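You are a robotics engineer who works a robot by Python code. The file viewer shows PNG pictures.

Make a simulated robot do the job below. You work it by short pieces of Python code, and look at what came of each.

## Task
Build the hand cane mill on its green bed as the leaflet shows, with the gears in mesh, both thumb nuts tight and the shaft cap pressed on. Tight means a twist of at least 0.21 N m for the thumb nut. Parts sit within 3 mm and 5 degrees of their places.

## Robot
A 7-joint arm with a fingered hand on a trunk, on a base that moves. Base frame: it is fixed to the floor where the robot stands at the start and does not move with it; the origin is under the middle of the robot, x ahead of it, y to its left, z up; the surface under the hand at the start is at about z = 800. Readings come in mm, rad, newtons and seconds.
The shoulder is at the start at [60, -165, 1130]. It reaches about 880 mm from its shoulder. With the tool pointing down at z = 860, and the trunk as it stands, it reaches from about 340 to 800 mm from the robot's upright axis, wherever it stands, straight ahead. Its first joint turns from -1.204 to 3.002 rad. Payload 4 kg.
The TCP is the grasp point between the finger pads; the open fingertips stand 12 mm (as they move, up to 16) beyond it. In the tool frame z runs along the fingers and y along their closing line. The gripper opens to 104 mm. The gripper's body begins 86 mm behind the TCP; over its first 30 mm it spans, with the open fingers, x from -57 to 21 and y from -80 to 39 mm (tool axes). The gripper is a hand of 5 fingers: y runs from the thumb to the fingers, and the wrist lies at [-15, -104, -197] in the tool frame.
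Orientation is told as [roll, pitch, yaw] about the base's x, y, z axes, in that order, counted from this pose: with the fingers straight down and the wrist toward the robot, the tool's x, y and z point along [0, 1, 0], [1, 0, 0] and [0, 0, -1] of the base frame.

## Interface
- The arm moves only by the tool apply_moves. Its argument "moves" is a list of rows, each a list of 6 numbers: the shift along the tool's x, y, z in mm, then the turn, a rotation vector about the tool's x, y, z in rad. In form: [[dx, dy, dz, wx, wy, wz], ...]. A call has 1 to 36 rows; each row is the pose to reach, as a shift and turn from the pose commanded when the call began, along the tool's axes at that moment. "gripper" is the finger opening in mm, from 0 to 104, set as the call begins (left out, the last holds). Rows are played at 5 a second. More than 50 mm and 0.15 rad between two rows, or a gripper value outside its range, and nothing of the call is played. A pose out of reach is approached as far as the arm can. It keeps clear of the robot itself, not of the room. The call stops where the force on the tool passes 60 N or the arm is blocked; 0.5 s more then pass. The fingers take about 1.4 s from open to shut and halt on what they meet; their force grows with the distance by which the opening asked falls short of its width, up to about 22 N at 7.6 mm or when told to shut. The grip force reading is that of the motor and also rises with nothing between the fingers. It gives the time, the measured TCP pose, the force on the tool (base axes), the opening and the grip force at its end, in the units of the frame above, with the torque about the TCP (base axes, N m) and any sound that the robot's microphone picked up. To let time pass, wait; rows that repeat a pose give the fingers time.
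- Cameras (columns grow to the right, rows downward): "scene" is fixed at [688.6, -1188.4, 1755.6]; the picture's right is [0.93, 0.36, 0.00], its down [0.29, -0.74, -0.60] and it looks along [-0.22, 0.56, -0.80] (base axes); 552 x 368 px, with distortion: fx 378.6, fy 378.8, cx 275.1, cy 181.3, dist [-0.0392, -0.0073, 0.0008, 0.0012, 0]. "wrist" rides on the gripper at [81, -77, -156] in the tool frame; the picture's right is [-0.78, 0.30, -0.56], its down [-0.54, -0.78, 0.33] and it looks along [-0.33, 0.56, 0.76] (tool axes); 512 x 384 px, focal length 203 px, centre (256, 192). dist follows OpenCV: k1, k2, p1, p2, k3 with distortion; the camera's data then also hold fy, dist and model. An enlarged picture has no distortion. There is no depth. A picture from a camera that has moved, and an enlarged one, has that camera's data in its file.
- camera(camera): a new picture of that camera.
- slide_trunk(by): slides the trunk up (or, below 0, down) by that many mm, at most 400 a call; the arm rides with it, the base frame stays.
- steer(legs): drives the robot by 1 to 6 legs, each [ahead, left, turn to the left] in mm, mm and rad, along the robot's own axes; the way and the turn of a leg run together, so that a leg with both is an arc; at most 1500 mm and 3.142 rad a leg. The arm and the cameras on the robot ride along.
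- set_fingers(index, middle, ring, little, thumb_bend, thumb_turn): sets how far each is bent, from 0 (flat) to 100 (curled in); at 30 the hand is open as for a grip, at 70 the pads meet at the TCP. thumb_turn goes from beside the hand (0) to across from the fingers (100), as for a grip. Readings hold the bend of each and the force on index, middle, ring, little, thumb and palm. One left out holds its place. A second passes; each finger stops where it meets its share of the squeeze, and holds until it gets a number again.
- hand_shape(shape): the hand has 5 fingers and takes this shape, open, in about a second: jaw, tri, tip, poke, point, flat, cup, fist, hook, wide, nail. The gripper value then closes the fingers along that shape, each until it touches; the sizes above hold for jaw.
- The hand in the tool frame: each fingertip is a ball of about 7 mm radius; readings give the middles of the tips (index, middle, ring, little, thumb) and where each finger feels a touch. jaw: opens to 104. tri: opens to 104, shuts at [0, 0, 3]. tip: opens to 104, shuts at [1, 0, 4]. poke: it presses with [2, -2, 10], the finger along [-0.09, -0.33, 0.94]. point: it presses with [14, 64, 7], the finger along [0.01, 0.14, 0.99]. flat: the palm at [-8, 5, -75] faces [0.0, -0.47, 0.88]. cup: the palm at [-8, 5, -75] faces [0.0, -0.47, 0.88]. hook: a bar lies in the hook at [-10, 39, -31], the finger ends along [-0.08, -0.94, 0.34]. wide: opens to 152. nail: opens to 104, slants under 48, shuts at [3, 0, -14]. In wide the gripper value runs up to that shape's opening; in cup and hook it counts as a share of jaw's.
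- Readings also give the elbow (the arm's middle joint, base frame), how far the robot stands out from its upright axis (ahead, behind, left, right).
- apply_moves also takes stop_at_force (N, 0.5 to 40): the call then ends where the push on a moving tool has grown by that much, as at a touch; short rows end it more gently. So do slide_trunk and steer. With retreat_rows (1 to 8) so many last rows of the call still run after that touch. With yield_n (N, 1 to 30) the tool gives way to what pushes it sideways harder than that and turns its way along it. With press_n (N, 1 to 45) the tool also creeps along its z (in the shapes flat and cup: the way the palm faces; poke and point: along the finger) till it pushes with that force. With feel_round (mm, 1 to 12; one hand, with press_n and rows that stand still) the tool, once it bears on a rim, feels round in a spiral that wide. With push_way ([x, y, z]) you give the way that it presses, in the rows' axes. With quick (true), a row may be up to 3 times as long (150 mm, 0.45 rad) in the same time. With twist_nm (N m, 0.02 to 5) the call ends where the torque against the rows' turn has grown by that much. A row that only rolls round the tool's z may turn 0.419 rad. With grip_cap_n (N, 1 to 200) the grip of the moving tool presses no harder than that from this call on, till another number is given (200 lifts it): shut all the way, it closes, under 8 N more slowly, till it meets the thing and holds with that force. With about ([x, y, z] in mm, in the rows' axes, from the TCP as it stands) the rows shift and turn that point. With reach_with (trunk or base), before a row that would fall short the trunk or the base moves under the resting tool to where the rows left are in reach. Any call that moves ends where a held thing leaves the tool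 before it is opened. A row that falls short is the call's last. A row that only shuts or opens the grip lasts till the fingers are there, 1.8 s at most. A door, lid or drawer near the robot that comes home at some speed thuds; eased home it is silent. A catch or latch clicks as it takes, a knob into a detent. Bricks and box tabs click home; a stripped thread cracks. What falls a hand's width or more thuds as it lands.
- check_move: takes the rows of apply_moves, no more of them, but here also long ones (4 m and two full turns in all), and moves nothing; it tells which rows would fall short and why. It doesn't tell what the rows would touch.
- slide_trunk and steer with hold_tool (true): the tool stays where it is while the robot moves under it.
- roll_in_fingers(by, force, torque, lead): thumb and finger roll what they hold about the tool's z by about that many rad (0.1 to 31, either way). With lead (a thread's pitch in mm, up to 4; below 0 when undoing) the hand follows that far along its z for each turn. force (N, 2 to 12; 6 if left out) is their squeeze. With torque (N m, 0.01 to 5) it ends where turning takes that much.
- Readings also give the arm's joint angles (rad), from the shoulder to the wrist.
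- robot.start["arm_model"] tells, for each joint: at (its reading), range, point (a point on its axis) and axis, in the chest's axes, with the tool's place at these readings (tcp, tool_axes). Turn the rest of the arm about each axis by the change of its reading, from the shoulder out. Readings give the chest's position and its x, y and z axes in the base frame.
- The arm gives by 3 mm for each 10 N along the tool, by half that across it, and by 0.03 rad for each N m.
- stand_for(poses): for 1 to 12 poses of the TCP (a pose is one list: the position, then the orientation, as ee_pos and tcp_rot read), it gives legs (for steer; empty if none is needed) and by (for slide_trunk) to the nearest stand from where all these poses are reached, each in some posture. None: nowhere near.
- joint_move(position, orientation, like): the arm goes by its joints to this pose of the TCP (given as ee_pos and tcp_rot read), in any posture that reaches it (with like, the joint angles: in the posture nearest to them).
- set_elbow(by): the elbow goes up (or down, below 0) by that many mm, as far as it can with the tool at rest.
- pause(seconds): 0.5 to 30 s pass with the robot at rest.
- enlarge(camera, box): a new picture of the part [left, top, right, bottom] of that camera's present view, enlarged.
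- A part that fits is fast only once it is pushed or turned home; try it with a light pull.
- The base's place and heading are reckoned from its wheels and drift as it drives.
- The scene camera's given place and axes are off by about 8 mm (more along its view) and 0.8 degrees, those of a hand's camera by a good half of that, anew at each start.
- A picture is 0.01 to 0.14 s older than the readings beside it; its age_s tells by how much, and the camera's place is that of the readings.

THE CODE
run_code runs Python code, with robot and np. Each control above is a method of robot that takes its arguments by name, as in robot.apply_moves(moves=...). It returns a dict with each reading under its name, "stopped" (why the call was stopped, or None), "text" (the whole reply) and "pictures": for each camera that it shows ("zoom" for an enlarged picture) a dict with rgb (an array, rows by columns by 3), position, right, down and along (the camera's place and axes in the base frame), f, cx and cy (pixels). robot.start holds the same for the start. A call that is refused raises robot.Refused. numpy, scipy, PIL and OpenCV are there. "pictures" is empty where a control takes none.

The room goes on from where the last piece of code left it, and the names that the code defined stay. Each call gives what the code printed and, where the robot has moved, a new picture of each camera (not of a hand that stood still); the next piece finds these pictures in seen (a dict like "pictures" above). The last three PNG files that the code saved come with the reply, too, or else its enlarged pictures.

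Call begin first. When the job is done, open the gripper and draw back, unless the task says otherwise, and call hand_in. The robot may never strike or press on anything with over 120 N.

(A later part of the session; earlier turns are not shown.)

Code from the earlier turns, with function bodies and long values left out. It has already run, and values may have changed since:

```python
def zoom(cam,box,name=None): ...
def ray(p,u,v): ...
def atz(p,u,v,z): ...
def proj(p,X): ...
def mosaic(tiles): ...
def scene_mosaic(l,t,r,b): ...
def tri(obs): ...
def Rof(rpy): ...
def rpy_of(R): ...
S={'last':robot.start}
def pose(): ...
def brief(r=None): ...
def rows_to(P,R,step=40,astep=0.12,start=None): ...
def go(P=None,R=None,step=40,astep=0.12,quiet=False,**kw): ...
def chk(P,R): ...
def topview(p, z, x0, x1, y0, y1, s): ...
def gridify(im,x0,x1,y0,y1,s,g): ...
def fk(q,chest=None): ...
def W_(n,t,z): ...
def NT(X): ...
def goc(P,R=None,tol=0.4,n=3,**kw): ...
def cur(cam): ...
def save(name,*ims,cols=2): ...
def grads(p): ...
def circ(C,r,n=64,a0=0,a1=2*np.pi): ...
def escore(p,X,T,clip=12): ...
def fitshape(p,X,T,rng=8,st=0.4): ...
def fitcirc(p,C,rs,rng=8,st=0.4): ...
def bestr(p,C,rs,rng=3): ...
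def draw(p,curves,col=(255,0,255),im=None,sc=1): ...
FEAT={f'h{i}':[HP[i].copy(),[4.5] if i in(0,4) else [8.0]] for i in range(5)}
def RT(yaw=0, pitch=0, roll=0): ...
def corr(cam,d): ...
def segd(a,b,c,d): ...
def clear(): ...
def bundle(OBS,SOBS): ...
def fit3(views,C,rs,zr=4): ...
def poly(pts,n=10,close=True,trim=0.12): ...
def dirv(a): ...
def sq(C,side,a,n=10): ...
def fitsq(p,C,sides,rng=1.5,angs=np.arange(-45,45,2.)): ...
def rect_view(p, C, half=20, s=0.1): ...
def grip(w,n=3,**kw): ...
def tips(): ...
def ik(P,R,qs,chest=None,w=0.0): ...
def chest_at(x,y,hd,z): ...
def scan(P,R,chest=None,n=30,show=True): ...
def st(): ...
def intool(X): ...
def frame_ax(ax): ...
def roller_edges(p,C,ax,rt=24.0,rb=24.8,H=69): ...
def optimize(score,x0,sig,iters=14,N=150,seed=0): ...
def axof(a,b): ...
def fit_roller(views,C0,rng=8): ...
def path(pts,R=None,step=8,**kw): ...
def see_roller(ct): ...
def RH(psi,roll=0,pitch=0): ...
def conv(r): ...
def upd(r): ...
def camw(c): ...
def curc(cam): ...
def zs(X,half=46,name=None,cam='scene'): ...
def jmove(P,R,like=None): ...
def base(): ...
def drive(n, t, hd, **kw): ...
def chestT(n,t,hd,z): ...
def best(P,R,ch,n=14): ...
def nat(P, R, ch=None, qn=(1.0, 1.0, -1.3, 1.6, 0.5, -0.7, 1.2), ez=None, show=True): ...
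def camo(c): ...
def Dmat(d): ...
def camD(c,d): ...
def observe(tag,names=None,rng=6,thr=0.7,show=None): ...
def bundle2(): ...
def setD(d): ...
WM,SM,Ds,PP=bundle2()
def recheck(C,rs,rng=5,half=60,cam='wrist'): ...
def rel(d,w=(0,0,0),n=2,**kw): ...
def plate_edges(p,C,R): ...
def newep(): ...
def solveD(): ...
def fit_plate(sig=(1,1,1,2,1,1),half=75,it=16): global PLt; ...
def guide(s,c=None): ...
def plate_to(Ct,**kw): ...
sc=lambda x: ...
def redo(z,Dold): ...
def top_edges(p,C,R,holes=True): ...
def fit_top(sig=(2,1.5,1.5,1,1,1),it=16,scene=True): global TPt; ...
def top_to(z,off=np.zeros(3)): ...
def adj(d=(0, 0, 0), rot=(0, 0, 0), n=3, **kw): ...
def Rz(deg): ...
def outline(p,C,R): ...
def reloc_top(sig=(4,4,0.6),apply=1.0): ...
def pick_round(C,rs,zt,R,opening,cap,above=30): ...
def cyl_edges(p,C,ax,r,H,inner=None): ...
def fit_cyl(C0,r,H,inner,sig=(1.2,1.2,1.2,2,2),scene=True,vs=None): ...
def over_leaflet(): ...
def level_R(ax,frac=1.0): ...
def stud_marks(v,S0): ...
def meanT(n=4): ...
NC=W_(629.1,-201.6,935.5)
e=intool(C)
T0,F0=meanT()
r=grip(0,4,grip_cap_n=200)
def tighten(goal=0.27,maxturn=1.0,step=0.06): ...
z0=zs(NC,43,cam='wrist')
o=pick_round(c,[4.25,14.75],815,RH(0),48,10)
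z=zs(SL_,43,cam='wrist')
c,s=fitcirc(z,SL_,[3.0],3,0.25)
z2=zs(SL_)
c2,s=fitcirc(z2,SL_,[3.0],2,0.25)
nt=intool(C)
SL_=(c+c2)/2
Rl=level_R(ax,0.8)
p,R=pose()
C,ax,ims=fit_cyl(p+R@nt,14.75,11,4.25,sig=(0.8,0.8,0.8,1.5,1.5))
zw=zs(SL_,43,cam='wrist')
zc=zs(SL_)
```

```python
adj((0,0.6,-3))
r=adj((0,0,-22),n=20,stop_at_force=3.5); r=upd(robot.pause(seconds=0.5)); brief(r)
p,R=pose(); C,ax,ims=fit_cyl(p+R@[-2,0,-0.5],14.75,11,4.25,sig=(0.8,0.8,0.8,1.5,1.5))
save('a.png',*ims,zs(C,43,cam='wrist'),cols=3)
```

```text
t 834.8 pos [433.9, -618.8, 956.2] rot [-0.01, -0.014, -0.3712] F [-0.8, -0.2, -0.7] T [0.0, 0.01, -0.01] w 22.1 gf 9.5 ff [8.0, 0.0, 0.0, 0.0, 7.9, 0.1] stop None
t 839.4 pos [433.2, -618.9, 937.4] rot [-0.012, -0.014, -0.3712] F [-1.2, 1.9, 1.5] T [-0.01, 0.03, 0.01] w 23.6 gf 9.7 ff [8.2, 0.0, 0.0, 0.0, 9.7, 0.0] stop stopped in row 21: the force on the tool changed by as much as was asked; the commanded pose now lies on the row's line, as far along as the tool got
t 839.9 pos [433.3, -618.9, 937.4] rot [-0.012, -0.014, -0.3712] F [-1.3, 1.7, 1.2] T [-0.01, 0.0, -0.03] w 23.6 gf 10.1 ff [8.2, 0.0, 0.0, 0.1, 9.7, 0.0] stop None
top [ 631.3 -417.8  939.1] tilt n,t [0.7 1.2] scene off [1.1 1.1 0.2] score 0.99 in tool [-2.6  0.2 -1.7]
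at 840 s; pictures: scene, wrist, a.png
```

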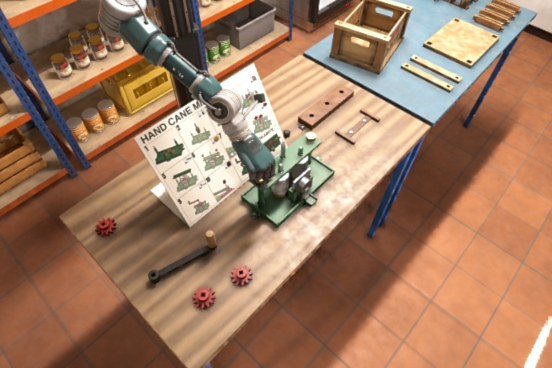

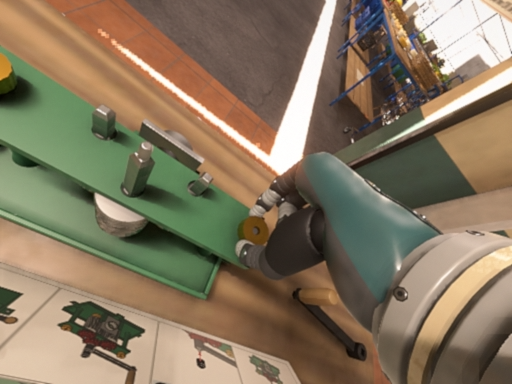

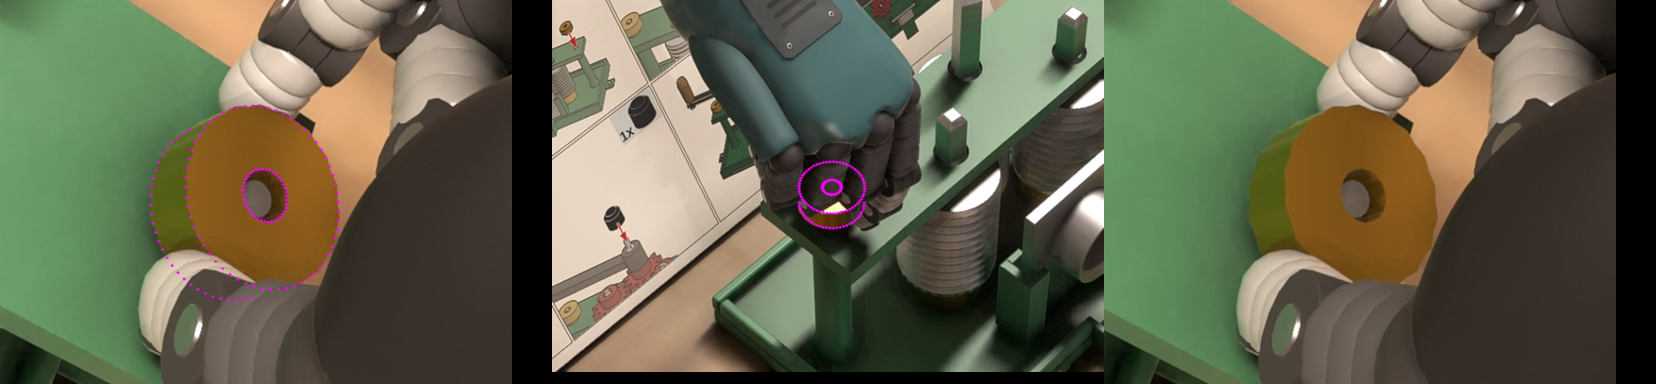

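```python
grip(33,3,grip_cap_n=200)
NC=W_(631.6,-417.4,935.5)
goc(np.r_[NC[:2],936.7],RH(0),tol=0.6); st()
r=upd(robot.roll_in_fingers(by=18,force=6,torque=0.12,lead=1.25)); print(r['text'][-150:]); brief(r); st()
save('a.png',zs(NC,43,cam='wrist'),zs(NC))
```

```text
t 841.8 pos [433.5, -619.4, 937.1] rot [-0.012, -0.014, -0.3712] F [-0.3, -0.4, 0.5] T [-0.01, 0.03, -0.04] w 33.3 gf 0.1 ff [0.0, 0.0, 0.0, 0.0, 0.1, 0.0] stop None
t 844.4 pos [434.8, -619.3, 935.5] rot [-0.001, -0.004, -0.3782] F [-0.1, -0.7, -0.9] T [0.01, 0.0, -0.02] w 33.3 gf 0.0 ff [0.1, 0.0, 0.1, 0.1, 0.1, 0.0] stop None
q [1.239, 0.457, -1.861, 0.876, 1.222, -0.443, 0.569] {'fore': 123, 'upper': 258, 'cam': 155, 'elbow': array([ 250., -484., 1292.]), 'chest': 1401.6} []
0.8445, -0.5356, -0.0027], [0.5356, 0.8445, 0.0022], [0.0011, -0.0033, 1.0]]
fingers rolled: 17.244
strokes: 23
stopped: the wrist has no room to roll
t 897.4 pos [434.3, -619.7, 930.7] rot [0.005, 0.006, -0.3782] F [0.0, -0.1, 3.6] T [0.03, 0.01, -0.02] w 23.9 gf 8.8 ff [9.0, 0.0, 0.0, 0.1, 10.6, 0.0] stop the wrist has no room to roll
q [1.225, 0.44, -1.847, 0.838, 1.269, -0.443, 0.513] {'fore': 121, 'upper': 256, 'cam': 155, 'elbow': array([ 250., -476., 1290.]), 'chest': 1401.0} []
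at 897 s; pictures: scene, wrist, a.png
```

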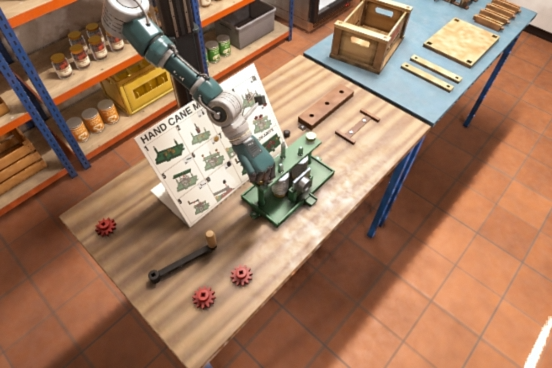

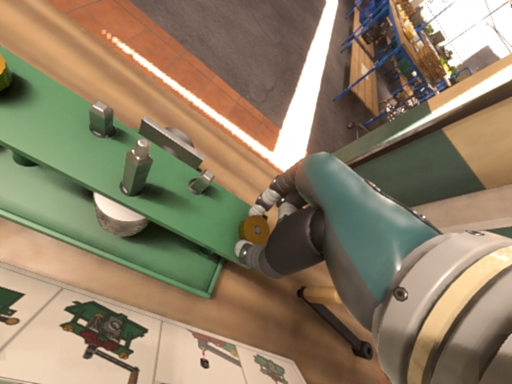

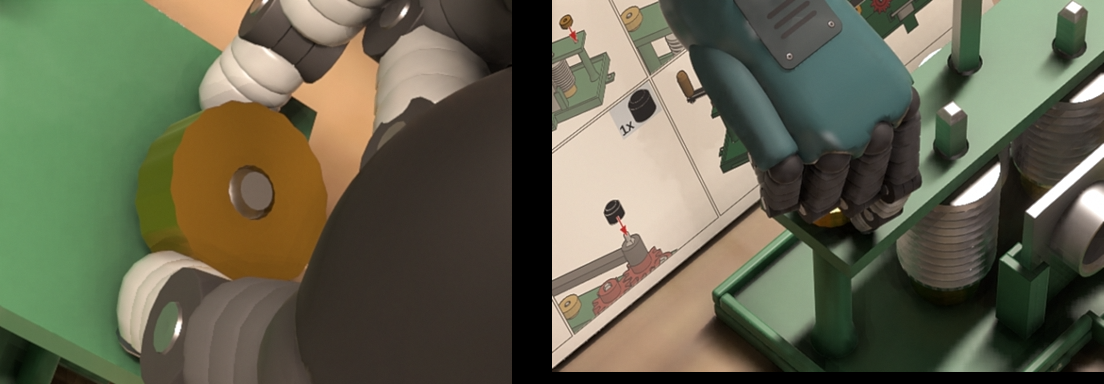

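```python
grip(44,3,grip_cap_n=200); go(pose()[0]+[0,0,30],step=10)
upd(robot.hand_shape(shape='tri')); grip(48,3); upd(robot.set_elbow(by=25)); st()
print(chk(np.r_[NC[:2],932.3],RH(15))); print(chk(np.r_[NC[:2],932.3],RH(-35)))
goc(np.r_[NC[:2],948.0],RH(15),tol=0.8,astep=0.1)
goc(np.r_[NC[:2],932.5],RH(15),tol=0.6,stop_at_force=4); upd(robot.pause(seconds=0.5)); st()
C,ax,ims=fit_cyl(NC,14.75,11,4.25,sig=(0.6,0.6,0.6,0.7,0.7)); e=intool(C)
if np.linalg.norm(e[:2]-[-0.4,-2])>0.9: rel([(e[0]+0.4)*0.8,(e[1]+2)*0.8,0])
T0,F0=meanT(); print('rest',T0,F0)
r=grip(0,4,grip_cap_n=200); print(r['fingertips'])
z0=zs(NC,43,cam='wrist')
tighten(maxturn=0.84); st()
save('a.png',z0,zs(C,43,cam='wrist'),zs(C),cols=3)
```

```text
t 899.6 pos [434.6, -620.1, 930.5] rot [0.004, 0.006, -0.3782] F [-0.8, -1.0, 0.3] T [0.01, 0.01, -0.01] w 45.5 gf 0.1 ff [0.0, 0.0, 0.0, 0.1, 0.0, 0.1] stop None
t 900.8 pos [434.0, -619.7, 959.9] rot [0.004, 0.006, -0.3782] F [0.0, -0.5, 0.2] T [-0.01, -0.01, 0.01] w 45.4 gf 0.1 ff [0.0, 0.0, 0.0, 0.0, 0.0, 0.1] stop None
t 903.6 pos [434.3, -619.6, 959.7] rot [0.004, 0.006, -0.3782] F [-0.6, -0.7, -0.4] T [0.0, -0.01, 0.01] w 47.7 gf 0.0 ff [0.1, 0.0, 0.0, 0.1, 0.0, 0.1] stop None
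q [1.374, 0.461, -2.061, 0.942, 1.347, -0.412, 0.625] {'fore': 150, 'upper': 288, 'cam': 169, 'elbow': array([ 259., -486., 1331.]), 'chest': 1400.4} []
every row is in reach
fingertips at the last pose, as now bent (base frame): [[468.0, -615.0, 929.0], [465.0, -633.0, 929.0], [426.0, -644.0, 988.0], [423.0, -655.0, 995.0], [404.0, -617.0, 930.0]]
every row is in reach
fingertips at the last pose, as now bent (base frame): [[460.0, -641.0, 929.0], [445.0, -651.0, 930.0], [411.0, -628.0, 988.0], [401.0, -633.0, 995.0], [418.0, -594.0, 930.0]]
t 907.4 pos [433.4, -622.9, 948.2] rot [0.001, 0.003, -0.1192] F [0.1, 0.3, 1.4] T [-0.01, -0.02, 0.0] w 47.8 gf 0.0 ff [0.0, 0.0, 0.1, 0.1, 0.0, 0.0] stop None
t 910.2 pos [432.3, -623.2, 931.4] rot [-0.002, 0.001, -0.1162] F [-0.1, -0.1, 0.0] T [-0.01, 0.02, 0.01] w 47.8 gf 0.1 ff [0.0, 0.0, 0.0, 0.0, 0.1, 0.1] stop None
q [1.199, 0.443, -1.773, 0.744, 1.763, -0.44, -0.246] {'fore': 121, 'upper': 252, 'cam': 153, 'elbow': array([ 247., -476., 1283.]), 'chest': 1400.4} []
top [ 631.  -415.3  936. ] tilt n,t [-0.1  0.2] scene off [1.1 2.  0.4] score 1.03 in tool [ 4.3  0.1 -4.6]
t 911.7 pos [435.2, -619.6, 933.7] rot [-0.002, 0.001, -0.1162] F [-0.2, 0.4, -0.3] T [0.0, 0.04, 0.04] w 47.8 gf 0.1 ff [0.1, 0.0, 0.0, 0.1, 0.0, 0.0] stop None
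rest -0.005000000000000001 [0.2 0.3 0.4]
t 915.9 pos [435.2, -619.1, 933.5] rot [-0.002, 0.001, -0.1142] F [0.5, 0.1, -0.4] T [-0.02, 0.01, 0.02] w 21.5 gf 16.0 ff [6.6, 7.5, 0.0, 0.0, 13.3, 0.0] stop None
[[8.1, 10.7, 4.0], [-9.7, 15.4, 3.9], [-25.3, -6.7, -60.5], [-36.1, -6.8, -66.1], [0.6, -22.5, 3.2]]
turn 0.06 yaw -0.177 torque -0.005 [ 1.1 -1.9 -2.3] [9.8, 15.8] 17.8 [7.7, 9.7, 2.7] [-7.8, 16.5, 4.6] [0.0, -22.5, 3.1] []
turn 0.12 yaw -0.231 torque 0.060 [ 1.5  2.4 -0.4] [7.1, 13.3] 16.2 [8.4, 9.4, 2.4] [-11.2, 16.2, 3.6] [0.1, -20.9, 2.4] []
turn 0.18 yaw -0.295 torque -0.015 [2.8 1.5 0.2] [9.0, 17.8] 18.3 [9.2, 9.3, 2.8] [-7.0, 16.1, 3.6] [0.1, -20.9, 2.4] []
turn 0.24 yaw -0.343 torque 0.125 [ 2.4  3.  -1.7] [5.2, 13.1] 15.3 [9.2, 9.3, 2.8] [-16.3, 13.5, 3.6] [-0.6, -20.1, 1.7] []
turn 0.30 yaw -0.413 torque 0.090 [ 3.   2.8 -0.2] [9.9, 16.3] 17.3 [9.2, 9.3, 2.8] [-12.0, 14.4, 2.6] [-0.6, -20.1, 1.7] []
turn 0.36 yaw -0.475 torque 0.055 [ 2.9  3.3 -0.5] [14.3, 19.6] 18.5 [8.2, 8.9, 3.7] [-8.1, 15.8, 3.2] [-2.2, -20.4, 1.8] []
turn 0.42 yaw -0.527 torque 0.175 [4.4 1.7 0. ] [14.4, 18.5] 16.9 [9.1, 8.4, 3.1] [-7.0, 17.4, 3.4] [-0.5, -20.3, 1.6] []
turn 0.48 yaw -0.584 torque 0.215 [ 5.3  2.2 -0.1] [10.8, 16.2] 16.4 [8.1, 8.2, 3.0] [-10.5, 16.4, 3.0] [0.1, -18.6, 2.0] []
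turn 0.54 yaw -0.644 torque 0.295 [6.5 0.9 0.1] [9.8, 18.1] 16.6 [8.1, 8.2, 3.0] [-11.1, 16.8, 2.8] [-0.6, -20.1, 2.1] []
  hold 0.220 [6.6 1.4 0.3]
turn 0.60 yaw -0.699 torque 0.280 [7.2 0.9 0. ] [9.9, 19.4] 17.1 [8.1, 8.4, 2.9] [-11.1, 16.8, 2.8] [-2.0, -19.8, 2.4] []
  hold 0.240 [ 8.1  1.1 -0.1]
turn 0.66 yaw -0.775 torque -0.025 [11.9  2.3  0.2] [2.4, 19.1] 19.0 [7.4, 6.1, 2.0] [-6.4, 18.6, 4.0] [1.9, -15.3, 0.9] []
side force
q [1.333, 0.365, -2.096, 0.923, 0.942, -0.609, 1.382] {'fore': 133, 'upper': 268, 'cam': 158, 'elbow': array([ 274., -455., 1316.]), 'chest': 1401.4} []
at 943 s; pictures: scene, wrist, a.png
```

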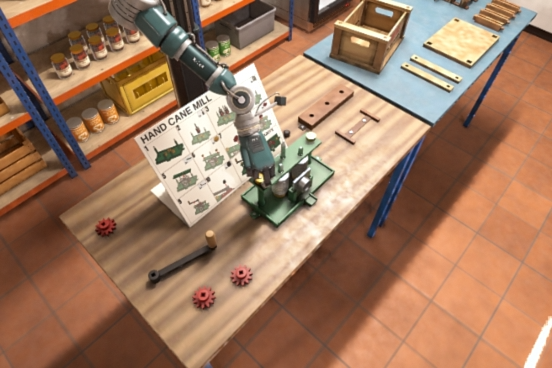

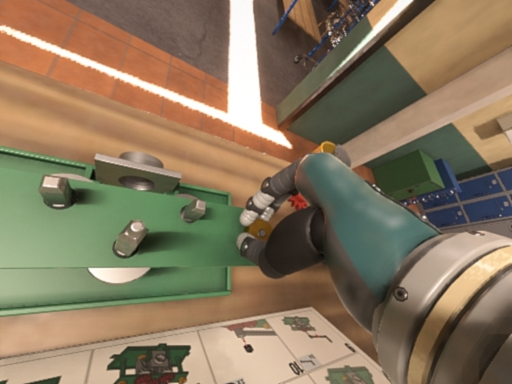

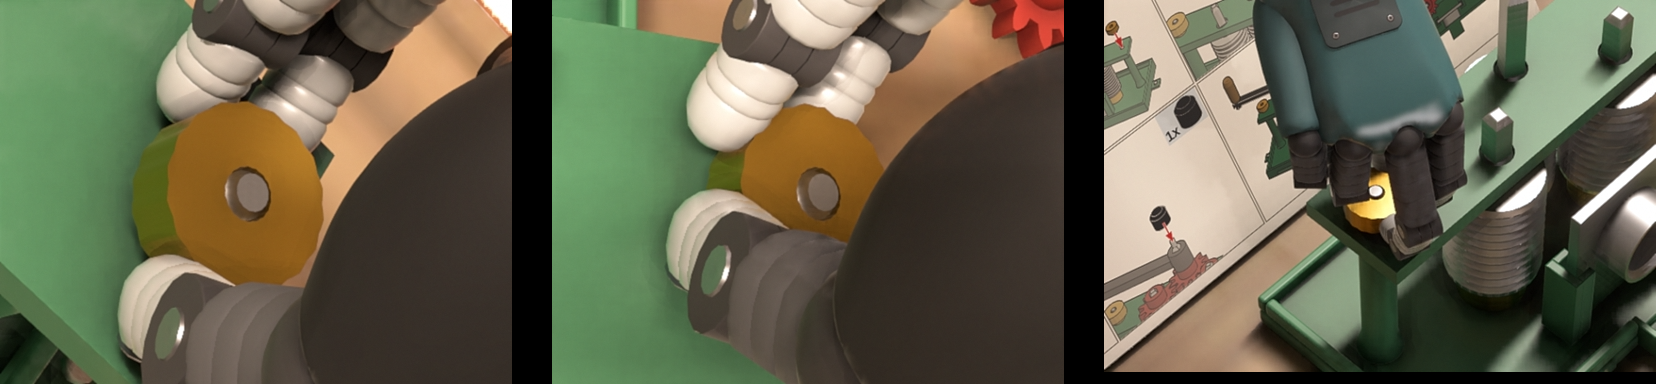

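```python
def tighten(ctr,goal=0.27,maxturn=1.0,step=0.06):
    tot=0
    def Tn(n):
        T,F=meanT(n); r=(ctr-pose()[0])/1000; F=F-F0; return T-T0-(r[0]*F[1]-r[1]*F[0]),F
    while tot<maxturn-1e-6:
        r=upd(robot.apply_moves(moves=[[0,0,0,0,0,step/2],[0,0,0,0,0,step],[0,0,0,0,0,step]])); tot+=step
        T,F=Tn(2); ft=S['last']['fingertips']; ff=S['last']['finger forces']
        print('turn %.2f torque %.3f'%(tot,T),F,ff[:2],ff[4],ft[0],ft[1],ft[4],'nut',intool(ctr),[l for l in r['text'].split('\n') if 'sound' in l or 'hear' in l])
        if np.linalg.norm(F)>9: print('side force'); break
        if T>goal:
            T,F=Tn(6); print('  hold %.3f'%T,F)
            if T>goal-0.015: break
    return tot
grip(48,4); go(pose()[0]+[0,0,12],step=5)
goc(np.r_[NC[:2],945.0],RH(18),tol=0.8,astep=0.1)
Rn_=RH(18); Pn=np.r_[NC[:2],932.0]-Rn_@[1.2,-1,0]
goc(Pn,Rn_,tol=0.6,n=5,stop_at_force=4); upd(robot.pause(seconds=0.5)); st()
C,ax,ims=fit_cyl(NC,14.75,11,4.25,sig=(0.6,0.6,0.6,0.7,0.7)); e=intool(C)
T0,F0=meanT(); print('rest',T0,F0)
r=grip(0,6,grip_cap_n=200); print(r['fingertips'])
z0=zs(NC,43,cam='wrist')
tighten(NC,maxturn=0.84); st()
save('a.png',z0,zs(C,43,cam='wrist'),zs(C),cols=3)
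```

```text
t 946.6 pos [439.0, -614.6, 932.6] rot [0.006, -0.007, -0.7752] F [-0.3, 0.1, 0.1] T [0.02, -0.01, -0.02] w 49.4 gf 0.1 ff [0.0, 0.0, 0.0, 0.0, 0.0, 0.0] stop None
t 947.6 pos [436.3, -618.8, 945.1] rot [0.006, -0.007, -0.7752] F [-0.3, -0.5, -0.1] T [-0.03, -0.04, 0.0] w 49.4 gf 0.1 ff [0.1, 0.0, 0.1, 0.1, 0.1, 0.1] stop None
t 952.0 pos [434.1, -621.1, 945.5] rot [-0.002, 0.001, -0.0692] F [-0.2, 0.7, 0.0] T [0.01, -0.01, 0.03] w 49.4 gf 0.0 ff [0.0, 0.0, 0.1, 0.1, 0.1, 0.1] stop None
t 956.9 pos [432.3, -621.9, 933.6] rot [-0.009, 0.004, -0.0692] F [0.5, -0.2, -1.4] T [0.0, -0.04, 0.0] w 49.4 gf 0.0 ff [0.1, 0.1, 0.0, 0.0, 0.0, 0.0] stop None
q [1.183, 0.433, -1.731, 0.71, 1.812, -0.469, -0.368] {'fore': 123, 'upper': 249, 'cam': 150, 'elbow': array([ 250., -470., 1281.]), 'chest': 1402.7} []
top [ 630.8 -418.5  935.8] tilt n,t [-0.   0.8] scene off [ 0.6  0.1 -0.1] score 0.98 in tool [ 0.3 -0.6 -2.2]
rest -0.005 [0.1 0.4 0.2]
t 962.8 pos [432.3, -622.0, 933.4] rot [-0.008, 0.007, -0.0712] F [-3.0, 0.3, 0.2] T [-0.01, 0.01, -0.04] w 22.1 gf 22.5 ff [7.6, 6.0, 0.0, 0.1, 15.6, 0.1] stop None
[[9.6, 14.8, 4.3], [-8.8, 15.5, 2.8], [-25.0, -4.3, -66.0], [-37.1, -6.0, -71.5], [-0.2, -19.4, 3.2]]
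turn 0.06 torque 0.013 [-3.9  1.5  0.9] [9.5, 7.8] 20.8 [9.6, 14.8, 4.3] [-10.1, 15.1, 3.8] [-1.7, -19.9, 2.9] nut [-0.4 -1.  -3.7] []
turn 0.12 torque 0.104 [-2.   2.6 -0.2] [12.4, 8.2] 20.7 [8.1, 14.9, 4.3] [-10.1, 15.1, 3.8] [-1.8, -20.1, 2.6] nut [-0.9 -0.9 -3.7] []
turn 0.18 torque 0.184 [-2.5  1.7  0.4] [13.4, 8.2] 21.6 [7.9, 16.0, 3.9] [-10.1, 15.1, 3.8] [-2.8, -19.7, 2.3] nut [-1.1 -1.1 -3. ] []
turn 0.24 torque 0.239 [-2.9  1.6 -0.5] [14.7, 7.5] 21.9 [7.6, 15.3, 3.6] [-10.5, 16.2, 3.3] [-1.9, -20.0, 1.4] nut [-1.  -1.2 -3. ] []
turn 0.30 torque 0.304 [-2.5  2.  -0. ] [15.1, 7.5] 21.9 [7.6, 15.3, 3.6] [-10.5, 16.2, 3.3] [-1.9, -20.0, 1.4] nut [-0.8 -1.1 -2.9] []
  hold 0.264 [-1.7  2.3  0.1]
q [1.33, 0.408, -2.122, 0.845, 1.464, -0.333, 0.531] {'fore': 130, 'upper': 270, 'cam': 156, 'elbow': array([ 264., -468., 1313.]), 'chest': 1402.2} []
at 974 s; pictures: scene, wrist, a.png
```

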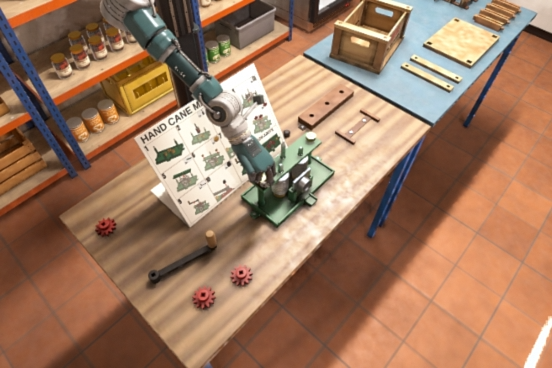

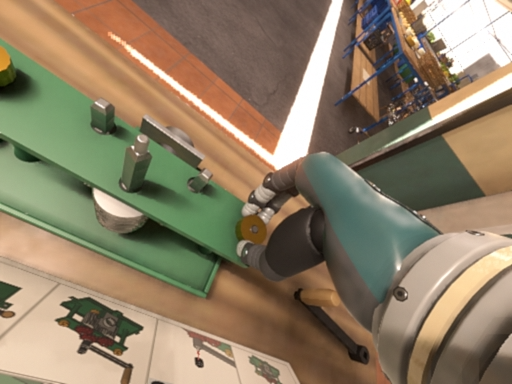

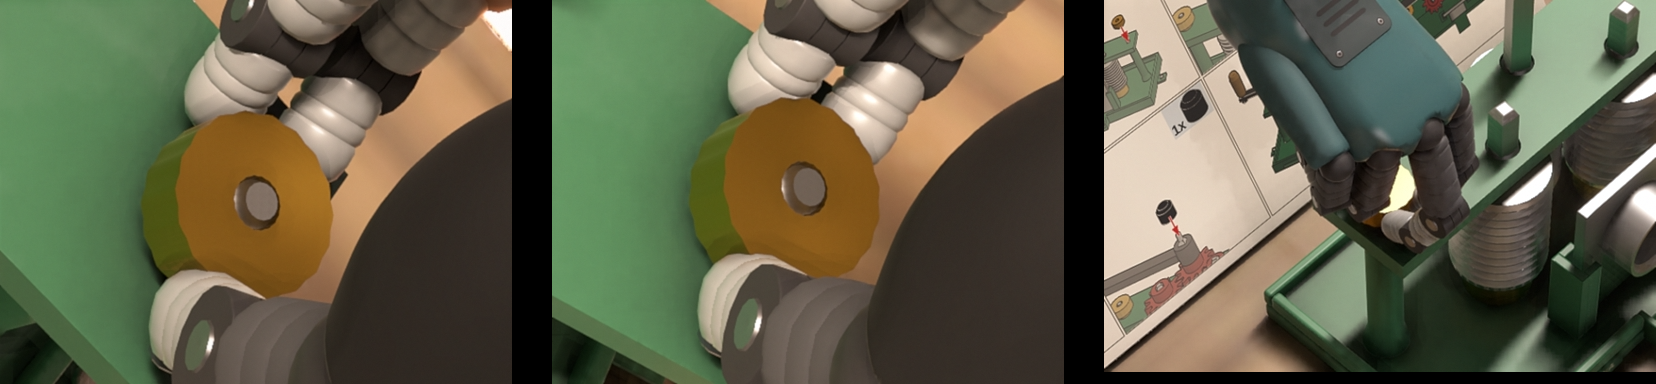

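```python
tighten(NC,goal=0.285,maxturn=0.12,step=0.04)
grip(48,4); go(pose()[0]+[0,0,50],step=10); go(W_(640,-450,1080),RH(10)); st()
upd(robot.pause(seconds=0.5))
for k in('gA','gB','gC','ck'):
    z=zs(PP[k]); c_,s=fitcirc(z,PP[k],FEAT[k][1],3); print(k,NT(c_-PP[k]),round(s,2))
for b in[(-45,-120,-10,1400),(-20,-380,0,1380),(0,-420,5,1380),(-40,-400,-5,1360)]:
    print(b); q=(1.2,0.8,-1.6,1.2,0.9,-0.6,0.9)
    for P,R in[(W_(615,-310,938),RH(-20)),(W_(645,-267,938),RH(20)),(W_(645,-352,938),RH(20)),(W_(752,-612,820),RH(20)),(W_(727,-719,820),RH(20)),(W_(367,-783,820),RH(20)),(W_(610,-720,815),RH(-13))]:
        q=nat(P,R,chestT(*b),q)
```

```text
turn 0.04 torque 0.322 [-0.6  2.5 -1. ] [15.8, 7.3] 20.6 [7.6, 15.3, 3.6] [-8.7, 16.6, 3.2] [1.2, -20.0, 2.7] nut [-0.7 -0.4 -3.2] []
  hold 0.257 [-0.2  2.6 -0.2]
turn 0.08 torque 0.243 [-0.7  2.8  0. ] [15.1, 8.9] 20.7 [7.6, 15.3, 3.6] [-8.7, 16.6, 3.2] [-1.3, -19.9, 1.6] nut [-1.  -0.6 -3.2] []
turn 0.12 torque 0.238 [-1.5  2.7 -0.2] [13.3, 7.8] 20.5 [9.2, 13.0, 4.9] [-8.7, 16.6, 3.2] [-1.3, -19.9, 1.6] nut [-0.6 -0.6 -3.1] []
t 985.5 pos [433.0, -621.1, 932.4] rot [-0.004, -0.001, -0.4872] F [-0.5, -1.1, -0.4] T [-0.03, 0.05, 0.02] w 48.8 gf 0.1 ff [0.1, 0.0, 0.0, 0.0, 0.1, 0.1] stop None
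t 986.9 pos [432.4, -620.7, 984.5] rot [-0.003, -0.003, -0.4872] F [-0.2, -0.6, 0.6] T [0.01, 0.02, 0.0] w 48.8 gf 0.1 ff [0.0, 0.0, 0.0, 0.1, 0.0, 0.1] stop None
t 988.0 pos [429.3, -653.9, 1075.9] rot [-0.002, -0.001, -0.2032] F [0.3, -0.3, -1.1] T [-0.02, 0.01, 0.04] w 48.8 gf 0.1 ff [0.0, 0.0, 0.0, 0.1, 0.0, 0.0] stop None
q [1.513, 0.595, -1.937, 1.016, 1.698, -0.56, 0.066] {'fore': 243, 'upper': 346, 'cam': 230, 'elbow': array([ 241., -520., 1386.]), 'chest': 1410.2} []
gA [0.3 0.2 0. ] 0.67
gB [-0.4 -0.2  0. ] 0.65
gC [-0.6 -0.5  0. ] 0.69
ck [0. 0. 0.] 0.78
(-45, -120, -10, 1400)
   err 0.0 m 0.54 clr 127 [ 1.32  0.31 -2.03  1.06  0.81 -0.76  1.51] [ 283. -428. 1311.]
   err 0.0 m 0.56 clr 142 [ 1.29  0.23 -2.    0.78  1.67 -0.38  0.09] [ 290. -402. 1299.]
   err 0.0 m 0.64 clr 137 [ 1.25  0.33 -1.92  0.68  1.99 -0.42 -0.36] [ 274. -433. 1292.]
   err 133.0 m 0.09 clr 37 [ 1.01  0.26 -2.01  0.12  1.01  0.09  0.54] [ 246. -407. 1216.]
   err 153.8 m 0.09 clr 27 [ 1.    0.37 -2.01  0.12  1.04  0.11  0.48] [ 231. -440. 1219.]
   err 17.0 m 0.09 clr 184 [ 0.77  0.74 -1.9   0.12  0.18  0.69  1.21] [ 125. -532. 1209.]
   err 77.8 m 0.09 clr 15 [ 0.9   0.43 -1.53  0.12  0.1   0.02  1.42] [ 210. -453. 1205.]
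(-20, -380, 0, 1380)
   err 0.0 m 0.43 clr 135 [ 1.3   0.03 -1.96  1.07  0.8  -1.12  1.79] [ 366. -532. 1284.]
   err 0.0 m 0.42 clr 155 [ 1.31  0.02 -1.99  0.91  1.01 -0.6   1.01] [ 366. -530. 1286.]
   err 0.0 m 0.56 clr 157 [ 1.34  0.24 -2.    1.09  0.96 -0.55  1.01] [ 364. -604. 1298.]
   err 35.5 m 0.09 clr 63 [ 1.    0.18 -2.03  0.12 -0.22  0.16  1.98] [ 319. -583. 1192.]
   err 34.1 m 0.09 clr 74 [ 0.98  0.32 -1.89  0.12 -0.19  0.23  1.76] [ 309. -630. 1193.]
   err 0.0 m 1.07 clr 250 [ 0.4   1.28 -1.34  1.44 -0.21  0.06  1.44] [  88. -861. 1277.]
   err 0.0 m 0.82 clr 113 [ 0.97  0.68 -1.75  0.85  0.76 -0.35  1.13] [ 266. -741. 1224.]
(0, -420, 5, 1380)
   err 0.0 m 0.47 clr 139 [ 1.28  0.07 -1.92  1.13  0.76 -1.22  1.86] [ 397. -551. 1278.]
   err 0.0 m 0.49 clr 162 [ 1.3   0.08 -1.95  1.01  0.87 -0.69  1.16] [ 399. -556. 1284.]
   err 0.0 m 0.60 clr 164 [ 1.33  0.31 -1.96  1.21  0.81 -0.65  1.18] [ 397. -633. 1294.]
   err 15.1 m 0.09 clr 83 [ 1.    0.23 -2.1   0.12 -0.26  0.26  2.14] [ 354. -610. 1192.]
   err 13.5 m 0.09 clr 104 [ 0.97  0.38 -1.92  0.12 -0.23  0.36  1.9 ] [ 344. -661. 1193.]
   err 0.0 m 0.91 clr 250 [-0.14  1.31 -0.84  1.6  -0.47 -0.07  1.65] [ 101. -898. 1279.]
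   err 0.0 m 0.92 clr 133 [ 0.89  0.83 -1.64  1.1   0.47 -0.49  1.41] [ 281. -795. 1226.]
(-40, -400, -5, 1360)
   err 0.0 m 0.23 clr 126 [ 1.31 -0.18 -1.97  0.84  0.9  -1.08  1.65] [ 329. -516. 1269.]
   err 0.0 m 0.20 clr 136 [ 1.29 -0.2  -1.94  0.61  1.23 -0.6   0.71] [ 325. -506. 1261.]
   err 0.0 m 0.43 clr 147 [ 1.37  0.03 -2.03  0.89  1.21 -0.54  0.8 ] [ 336. -587. 1284.]
   err 46.9 m 0.09 clr 43 [ 1.05  0.06 -2.31  0.12  0.05  0.11  1.95] [ 293. -595. 1180.]
   err 41.8 m 0.09 clr 68 [ 1.04  0.2  -2.09  0.12 -0.07  0.18  1.8 ] [ 284. -641. 1181.]
   err 0.0 m 0.64 clr 251 [ 0.96  1.2  -1.92  1.49 -0.   -0.01  1.35] [  90. -883. 1275.]
   err 0.0 m 0.74 clr 111 [ 1.03  0.53 -1.72  0.77  0.87 -0.42  0.97] [ 248. -743. 1202.]
at 988 s; pictures: scene, wrist, 1409_zoom.png, 1410_zoom.png, 1411_zoom.png
```

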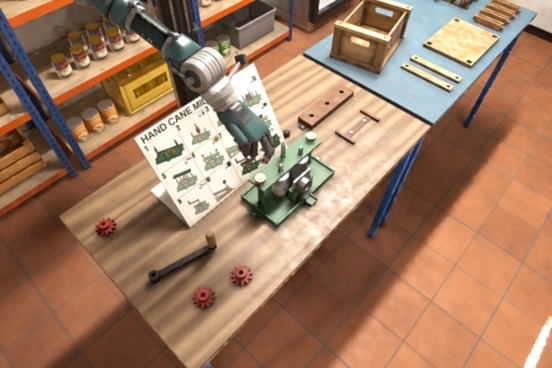

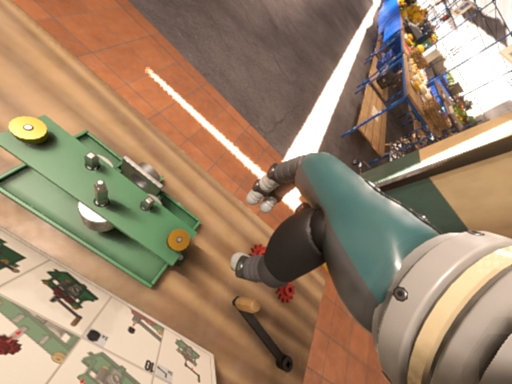

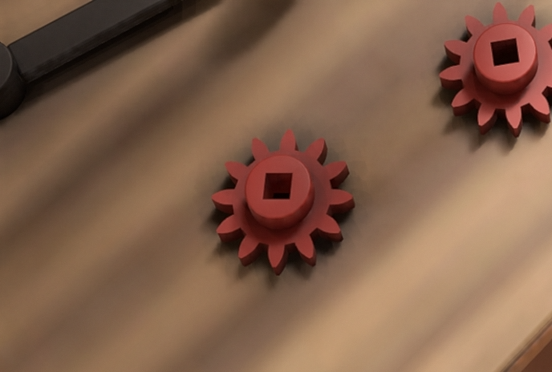

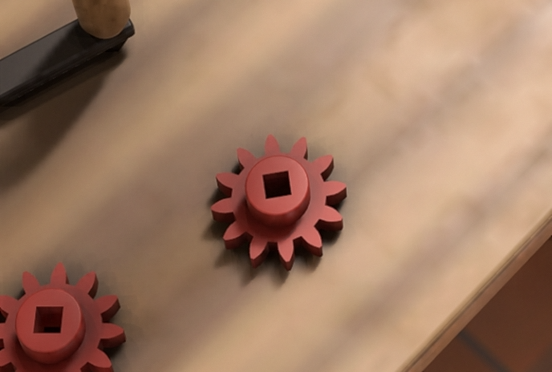

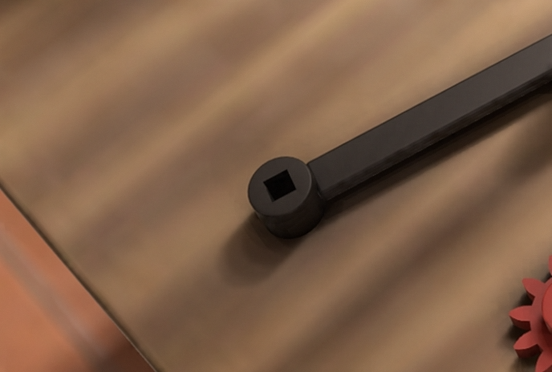

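```python
for b in[(70,-430,15,1380),(60,-400,5,1380),(70,-450,22,1390)]:
    print(b); q=(1.2,0.8,-1.6,1.2,0.9,-0.6,0.9)
    for P,R in[(W_(615,-310,938),RH(-26)),(W_(615,-310,938),RH(20)),(W_(645,-267,938),RH(5)),(W_(645,-352,938),RH(20)),(W_(752,-612,820),RH(20)),(W_(727,-719,820),RH(20)),(W_(610,-720,815),RH(-13)),(W_(367,-783,820),RH(20)),(W_(450,-760,1100),RH(20))]:
        q=nat(P,R,chestT(*b),q)
```

```text
(70, -430, 15, 1380)
   err 0.0 m 0.46 clr 144 [ 1.14  0.32 -1.73  1.48  0.59 -1.55  2.07] [ 479. -578. 1241.]
   err 0.0 m 0.87 clr 151 [ 1.09  0.55 -1.68  1.65  0.45 -1.04  1.38] [ 467. -657. 1242.]
   err 0.0 m 0.74 clr 169 [ 1.16  0.34 -1.73  1.42  0.53 -1.17  1.61] [ 483. -585. 1249.]
   err 0.0 m 0.79 clr 176 [ 1.18  0.63 -1.78  1.62  0.51 -0.91  1.37] [ 471. -681. 1269.]
   err 0.0 m 0.81 clr 176 [ 0.97  0.76 -1.76  0.86  1.57 -0.19  0.08] [ 430. -729. 1232.]
   err 0.0 m 0.77 clr 187 [ 0.63  0.88 -1.1   0.8   1.79 -0.37 -0.59] [ 372. -776. 1201.]
   err 0.0 m 1.05 clr 148 [ 0.51  1.14 -1.36  1.46  0.15 -0.61  1.73] [ 326. -840. 1245.]
   err 0.0 m 0.31 clr 250 [-0.32  1.47 -1.13  1.72 -1.31 -0.54  2.69] [ 248. -897. 1330.]
   err 0.0 m 0.25 clr 299 [ 0.43  2.21 -1.3   2.27 -0.23 -0.02  1.89] [ 172. -863. 1553.]
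(60, -400, 5, 1380)
   err 0.0 m 0.55 clr 144 [ 1.19  0.18 -1.8   1.4   0.61 -1.46  2.01] [ 448. -569. 1250.]
   err 0.0 m 0.71 clr 150 [ 1.23  0.39 -1.85  1.55  0.54 -0.92  1.38] [ 443. -641. 1268.]
   err 0.0 m 0.58 clr 166 [ 1.24  0.18 -1.86  1.33  0.61 -1.05  1.57] [ 454. -570. 1267.]
   err 0.0 m 0.67 clr 171 [ 1.27  0.46 -1.89  1.51  0.6  -0.8   1.31] [ 441. -664. 1283.]
   err 0.0 m 0.45 clr 146 [ 1.09  0.45 -2.12  0.52 -0.4   0.25  2.27] [ 416. -665. 1227.]
   err 0.0 m 0.36 clr 154 [ 0.98  0.59 -1.84  0.4  -0.36  0.43  1.95] [ 388. -706. 1213.]
   err 0.0 m 0.85 clr 141 [ 0.86  0.98 -1.71  1.32  0.26 -0.52  1.65] [ 310. -813. 1245.]
   err 0.0 m 0.29 clr 250 [-0.27  1.41 -0.91  1.64 -1.5  -0.22  2.72] [ 155. -887. 1310.]
   err 0.0 m 0.36 clr 299 [ 0.06  2.12 -0.86  2.15 -0.22  0.03  1.94] [ 161. -850. 1548.]
(70, -450, 22, 1390)
   err 0.0 m 0.45 clr 144 [ 1.11  0.41 -1.7   1.49  0.59 -1.55  2.12] [ 494. -577. 1248.]
   err 0.0 m 0.85 clr 151 [ 0.98  0.64 -1.55  1.66  0.4  -1.08  1.39] [ 475. -661. 1234.]
   err 0.0 m 0.80 clr 169 [ 1.08  0.44 -1.63  1.44  0.47 -1.2   1.61] [ 491. -589. 1242.]
   err 0.0 m 0.87 clr 177 [ 1.08  0.73 -1.67  1.64  0.46 -0.95  1.39] [ 482. -687. 1264.]
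   err 0.0 m 0.88 clr 186 [ 0.84  0.88 -1.6   0.92  1.26 -0.18  0.36] [ 439. -743. 1236.]
   err 0.0 m 0.84 clr 196 [ 0.4   0.95 -0.84  0.88  1.65 -0.35 -0.49] [ 374. -789. 1203.]
   err 0.0 m 1.03 clr 151 [ 0.22  1.18 -1.09  1.49  0.09 -0.63  1.81] [ 339. -846. 1251.]
   err 0.0 m 0.29 clr 250 [-0.41  1.44 -1.15  1.72 -1.25 -0.68  2.72] [ 294. -894. 1331.]
   err 0.0 m 0.21 clr 299 [ 0.61  2.26 -1.55  2.31 -0.29 -0.06  1.9 ] [ 180. -874. 1557.]
at 988 s; pictures: none, as the robot has not moved
```

```python
go(W_(620,-430,1150),RH(5)); drive(-15,-370,3)
go(W_(630,-380,1050),RH(5,0)); st(); upd(robot.pause(seconds=0.5))
newep(); ims=reloc_top(); ims=reloc_top((1,1,0.3),0.5); save('a.png',*ims)
go(W_(640,-390,1040),RH(10,-8)); upd(robot.pause(seconds=0.5)); reloc_top((1,1,0.3),0.4)
go(W_(560,-720,1120),RH(10)); st(); go(W_(400,-830,1000),RH(10)); st(); go(W_(370,-800,900),RH(10)); upd(robot.pause(seconds=0.5)); st()
c,s,im=recheck(PP['gA'],[13.75],6,43); zg=zs(c,55,cam='wrist')
save('b.png',zg,rect_view(zg,np.r_[c[:2],811],35,0.1))
```

```text
t 989.4 pos [420.4, -628.9, 1152.0] rot [-0.005, 0.005, -0.2902] F [0.3, 0.3, -0.2] T [-0.03, 0.02, 0.0] w 48.8 gf 0.0 ff [0.0, 0.0, 0.0, 0.0, 0.1, 0.0] stop None
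t 992.6 pos [464.9, -738.8, 1153.5] rot [-0.003, 0.001, -0.0492] F [-0.5, -0.1, -0.2] T [0.02, 0.01, 0.01] w 48.8 gf 0.1 ff [0.0, 0.1, 0.0, 0.0, 0.1, 0.1] stop None
base [ -11.6 -375.1    0. ] 3.1998629344259095 [778.0, 240.0, 240.0, 442.0]
t 994.8 pos [445.7, -587.6, 1050.9] rot [0.0, 0.006, -0.2922] F [-0.7, 0.4, 0.5] T [0.04, 0.01, -0.02] w 48.8 gf 0.1 ff [0.0, 0.1, 0.0, 0.0, 0.0, 0.0] stop None
q [1.597, 0.426, -2.098, 1.491, 0.89, -0.838, 1.464] {'fore': 228, 'upper': 336, 'cam': 212, 'elbow': array([ 380., -643., 1407.]), 'chest': 1407.9} []
seen offset [-0.2 -0.8] deg -0.30 score 0.51
seen offset [-0.  0.] deg 0.02 score 0.52
t 996.9 pos [450.0, -598.1, 1039.7] rot [0.133, -0.006, -0.2022] F [-0.6, 0.4, -0.2] T [0.03, -0.02, -0.03] w 48.8 gf 0.0 ff [0.0, 0.1, 0.0, 0.1, 0.0, 0.1] stop None
seen offset [0.7 1.3] deg -0.02 score 0.52
t 1000.2 pos [253.8, -874.0, 1118.4] rot [0.004, 0.001, -0.2001] F [0.7, -0.3, -0.4] T [-0.02, -0.02, -0.01] w 48.8 gf 0.0 ff [0.1, 0.0, 0.0, 0.1, 0.0, 0.0] stop None
q [1.812, 1.328, -2.129, 1.723, 1.311, -0.63, 0.429] {'fore': 289, 'upper': 443, 'cam': 223, 'elbow': array([ 174., -856., 1421.]), 'chest': 1408.8} []
t 1001.9 pos [67.1, -924.2, 999.6] rot [0.003, -0.002, -0.2001] F [0.0, 0.1, -1.0] T [0.01, -0.01, 0.0] w 48.8 gf 0.1 ff [0.0, 0.0, 0.1, 0.0, 0.0, 0.0] stop None
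q [1.564, 1.698, -2.231, 1.733, 1.525, -0.269, -0.108] {'fore': 293, 'upper': 469, 'cam': 189, 'elbow': array([  49., -878., 1397.]), 'chest': 1409.6} []
t 1004.9 pos [48.4, -877.2, 900.0] rot [-0.001, -0.001, -0.2091] F [0.2, 1.2, -0.1] T [-0.03, -0.01, 0.02] w 48.8 gf 0.2 ff [0.0, 0.1, 0.0, 0.0, 0.0, 0.0] stop None
q [1.395, 1.517, -2.426, 1.721, -0.689, -0.166, 2.197] {'fore': 245, 'upper': 443, 'cam': 157, 'elbow': array([ 106., -875., 1373.]), 'chest': 1392.0} []
recheck wrist [-1.6 -0.7  0. ] 0.71
at 1005 s; pictures: scene, wrist, a.png, b.png
```

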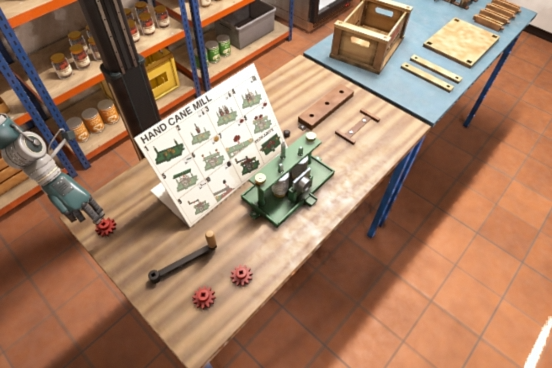

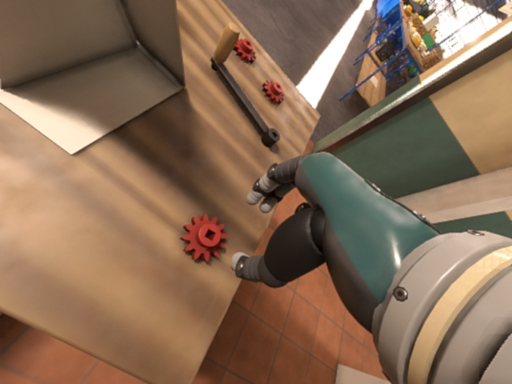

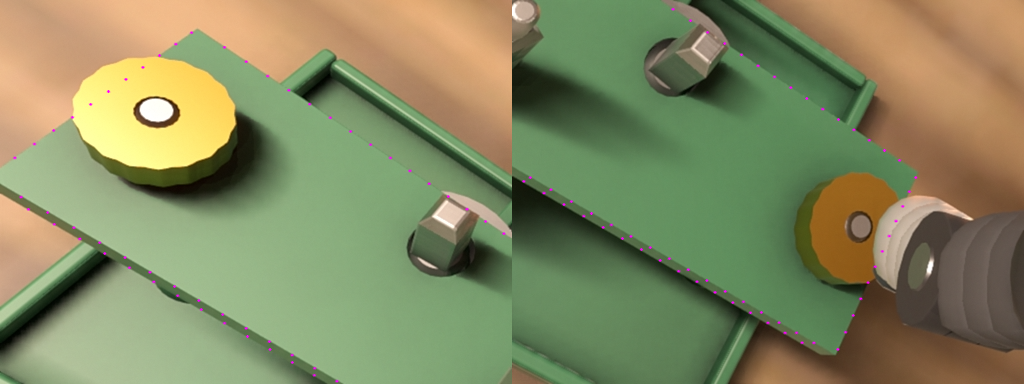

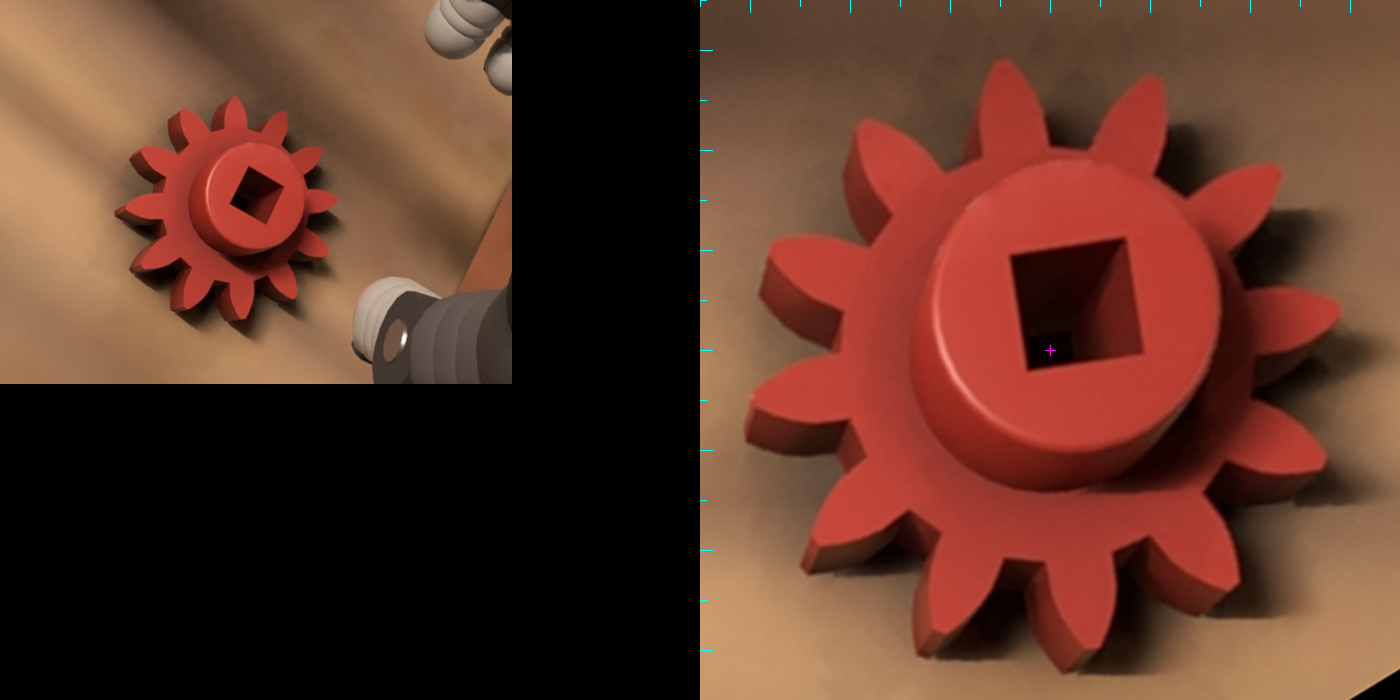

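```python
print(PP.keys(), {k:NT(v).round(1) for k,v in PP.items()})
gA=W_(365.5,-783.6,823)
zw=zs(gA,70,cam='wrist'); zc=zs(gA,30)
save('a.png',zw,zc)
```

```text
dict_keys(['b0', 'b1', 'b2', 'ck', 'fp', 'gA', 'gB', 'gC', 'h0', 'h1', 'h2', 'h3', 'h4', 'r0', 'r1', 'r2']) {'b0': array([ 615. , -309.7,  833.5]), 'b1': array([ 645.8, -351.7,  834. ]), 'b2': array([ 644.4, -266.7,  833.6]), 'ck': array([ 594.6, -774.5,  825.3]), 'fp': array([ 480.5, -748.8,  824.6]), 'gA': array([ 367.1, -782.9,  823. ]), 'gB': array([ 727., -719.,  823.]), 'gC': array([ 752.3, -612. ,  823. ]), 'h0': array([644.5, 157.4, 824.4]), 'h1': array([659.9,  92.3, 824.6]), 'h2': array([630.7,  49.6, 824.3]), 'h3': array([660.9,   7.5, 824.4]), 'h4': array([646.9, -57.8, 824.3]), 'r0': array([ 615.4, -309.6,  903.2]), 'r1': array([ 645.9, -352. ,  903.8]), 'r2': array([ 644.7, -266.6,  903.6])}
at 1005 s; pictures: a.png
```

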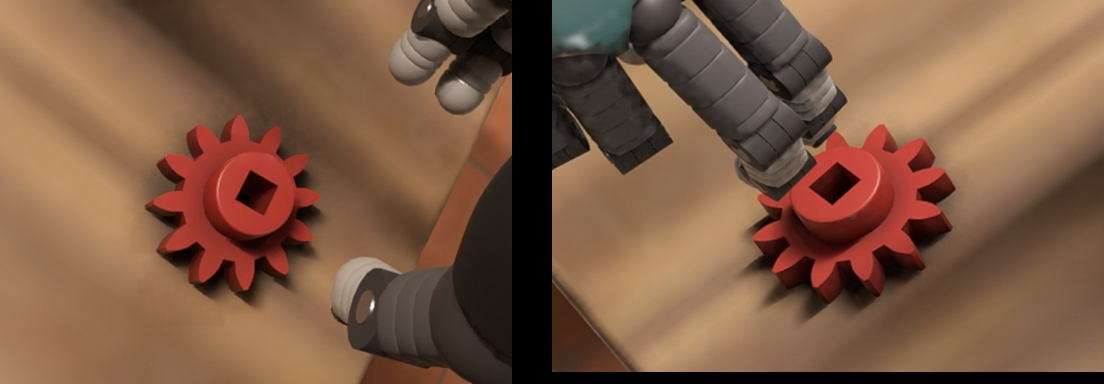

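```python
zw=zs(gA,43,cam='wrist')
a=rect_view(zw,W_(365.5,-783.6,811),36,0.1); b=rect_view(zw,W_(365.5,-783.6,823),36,0.1)
save('a.png',a,b)
```

```text
at 1005 s; pictures: a.png
```

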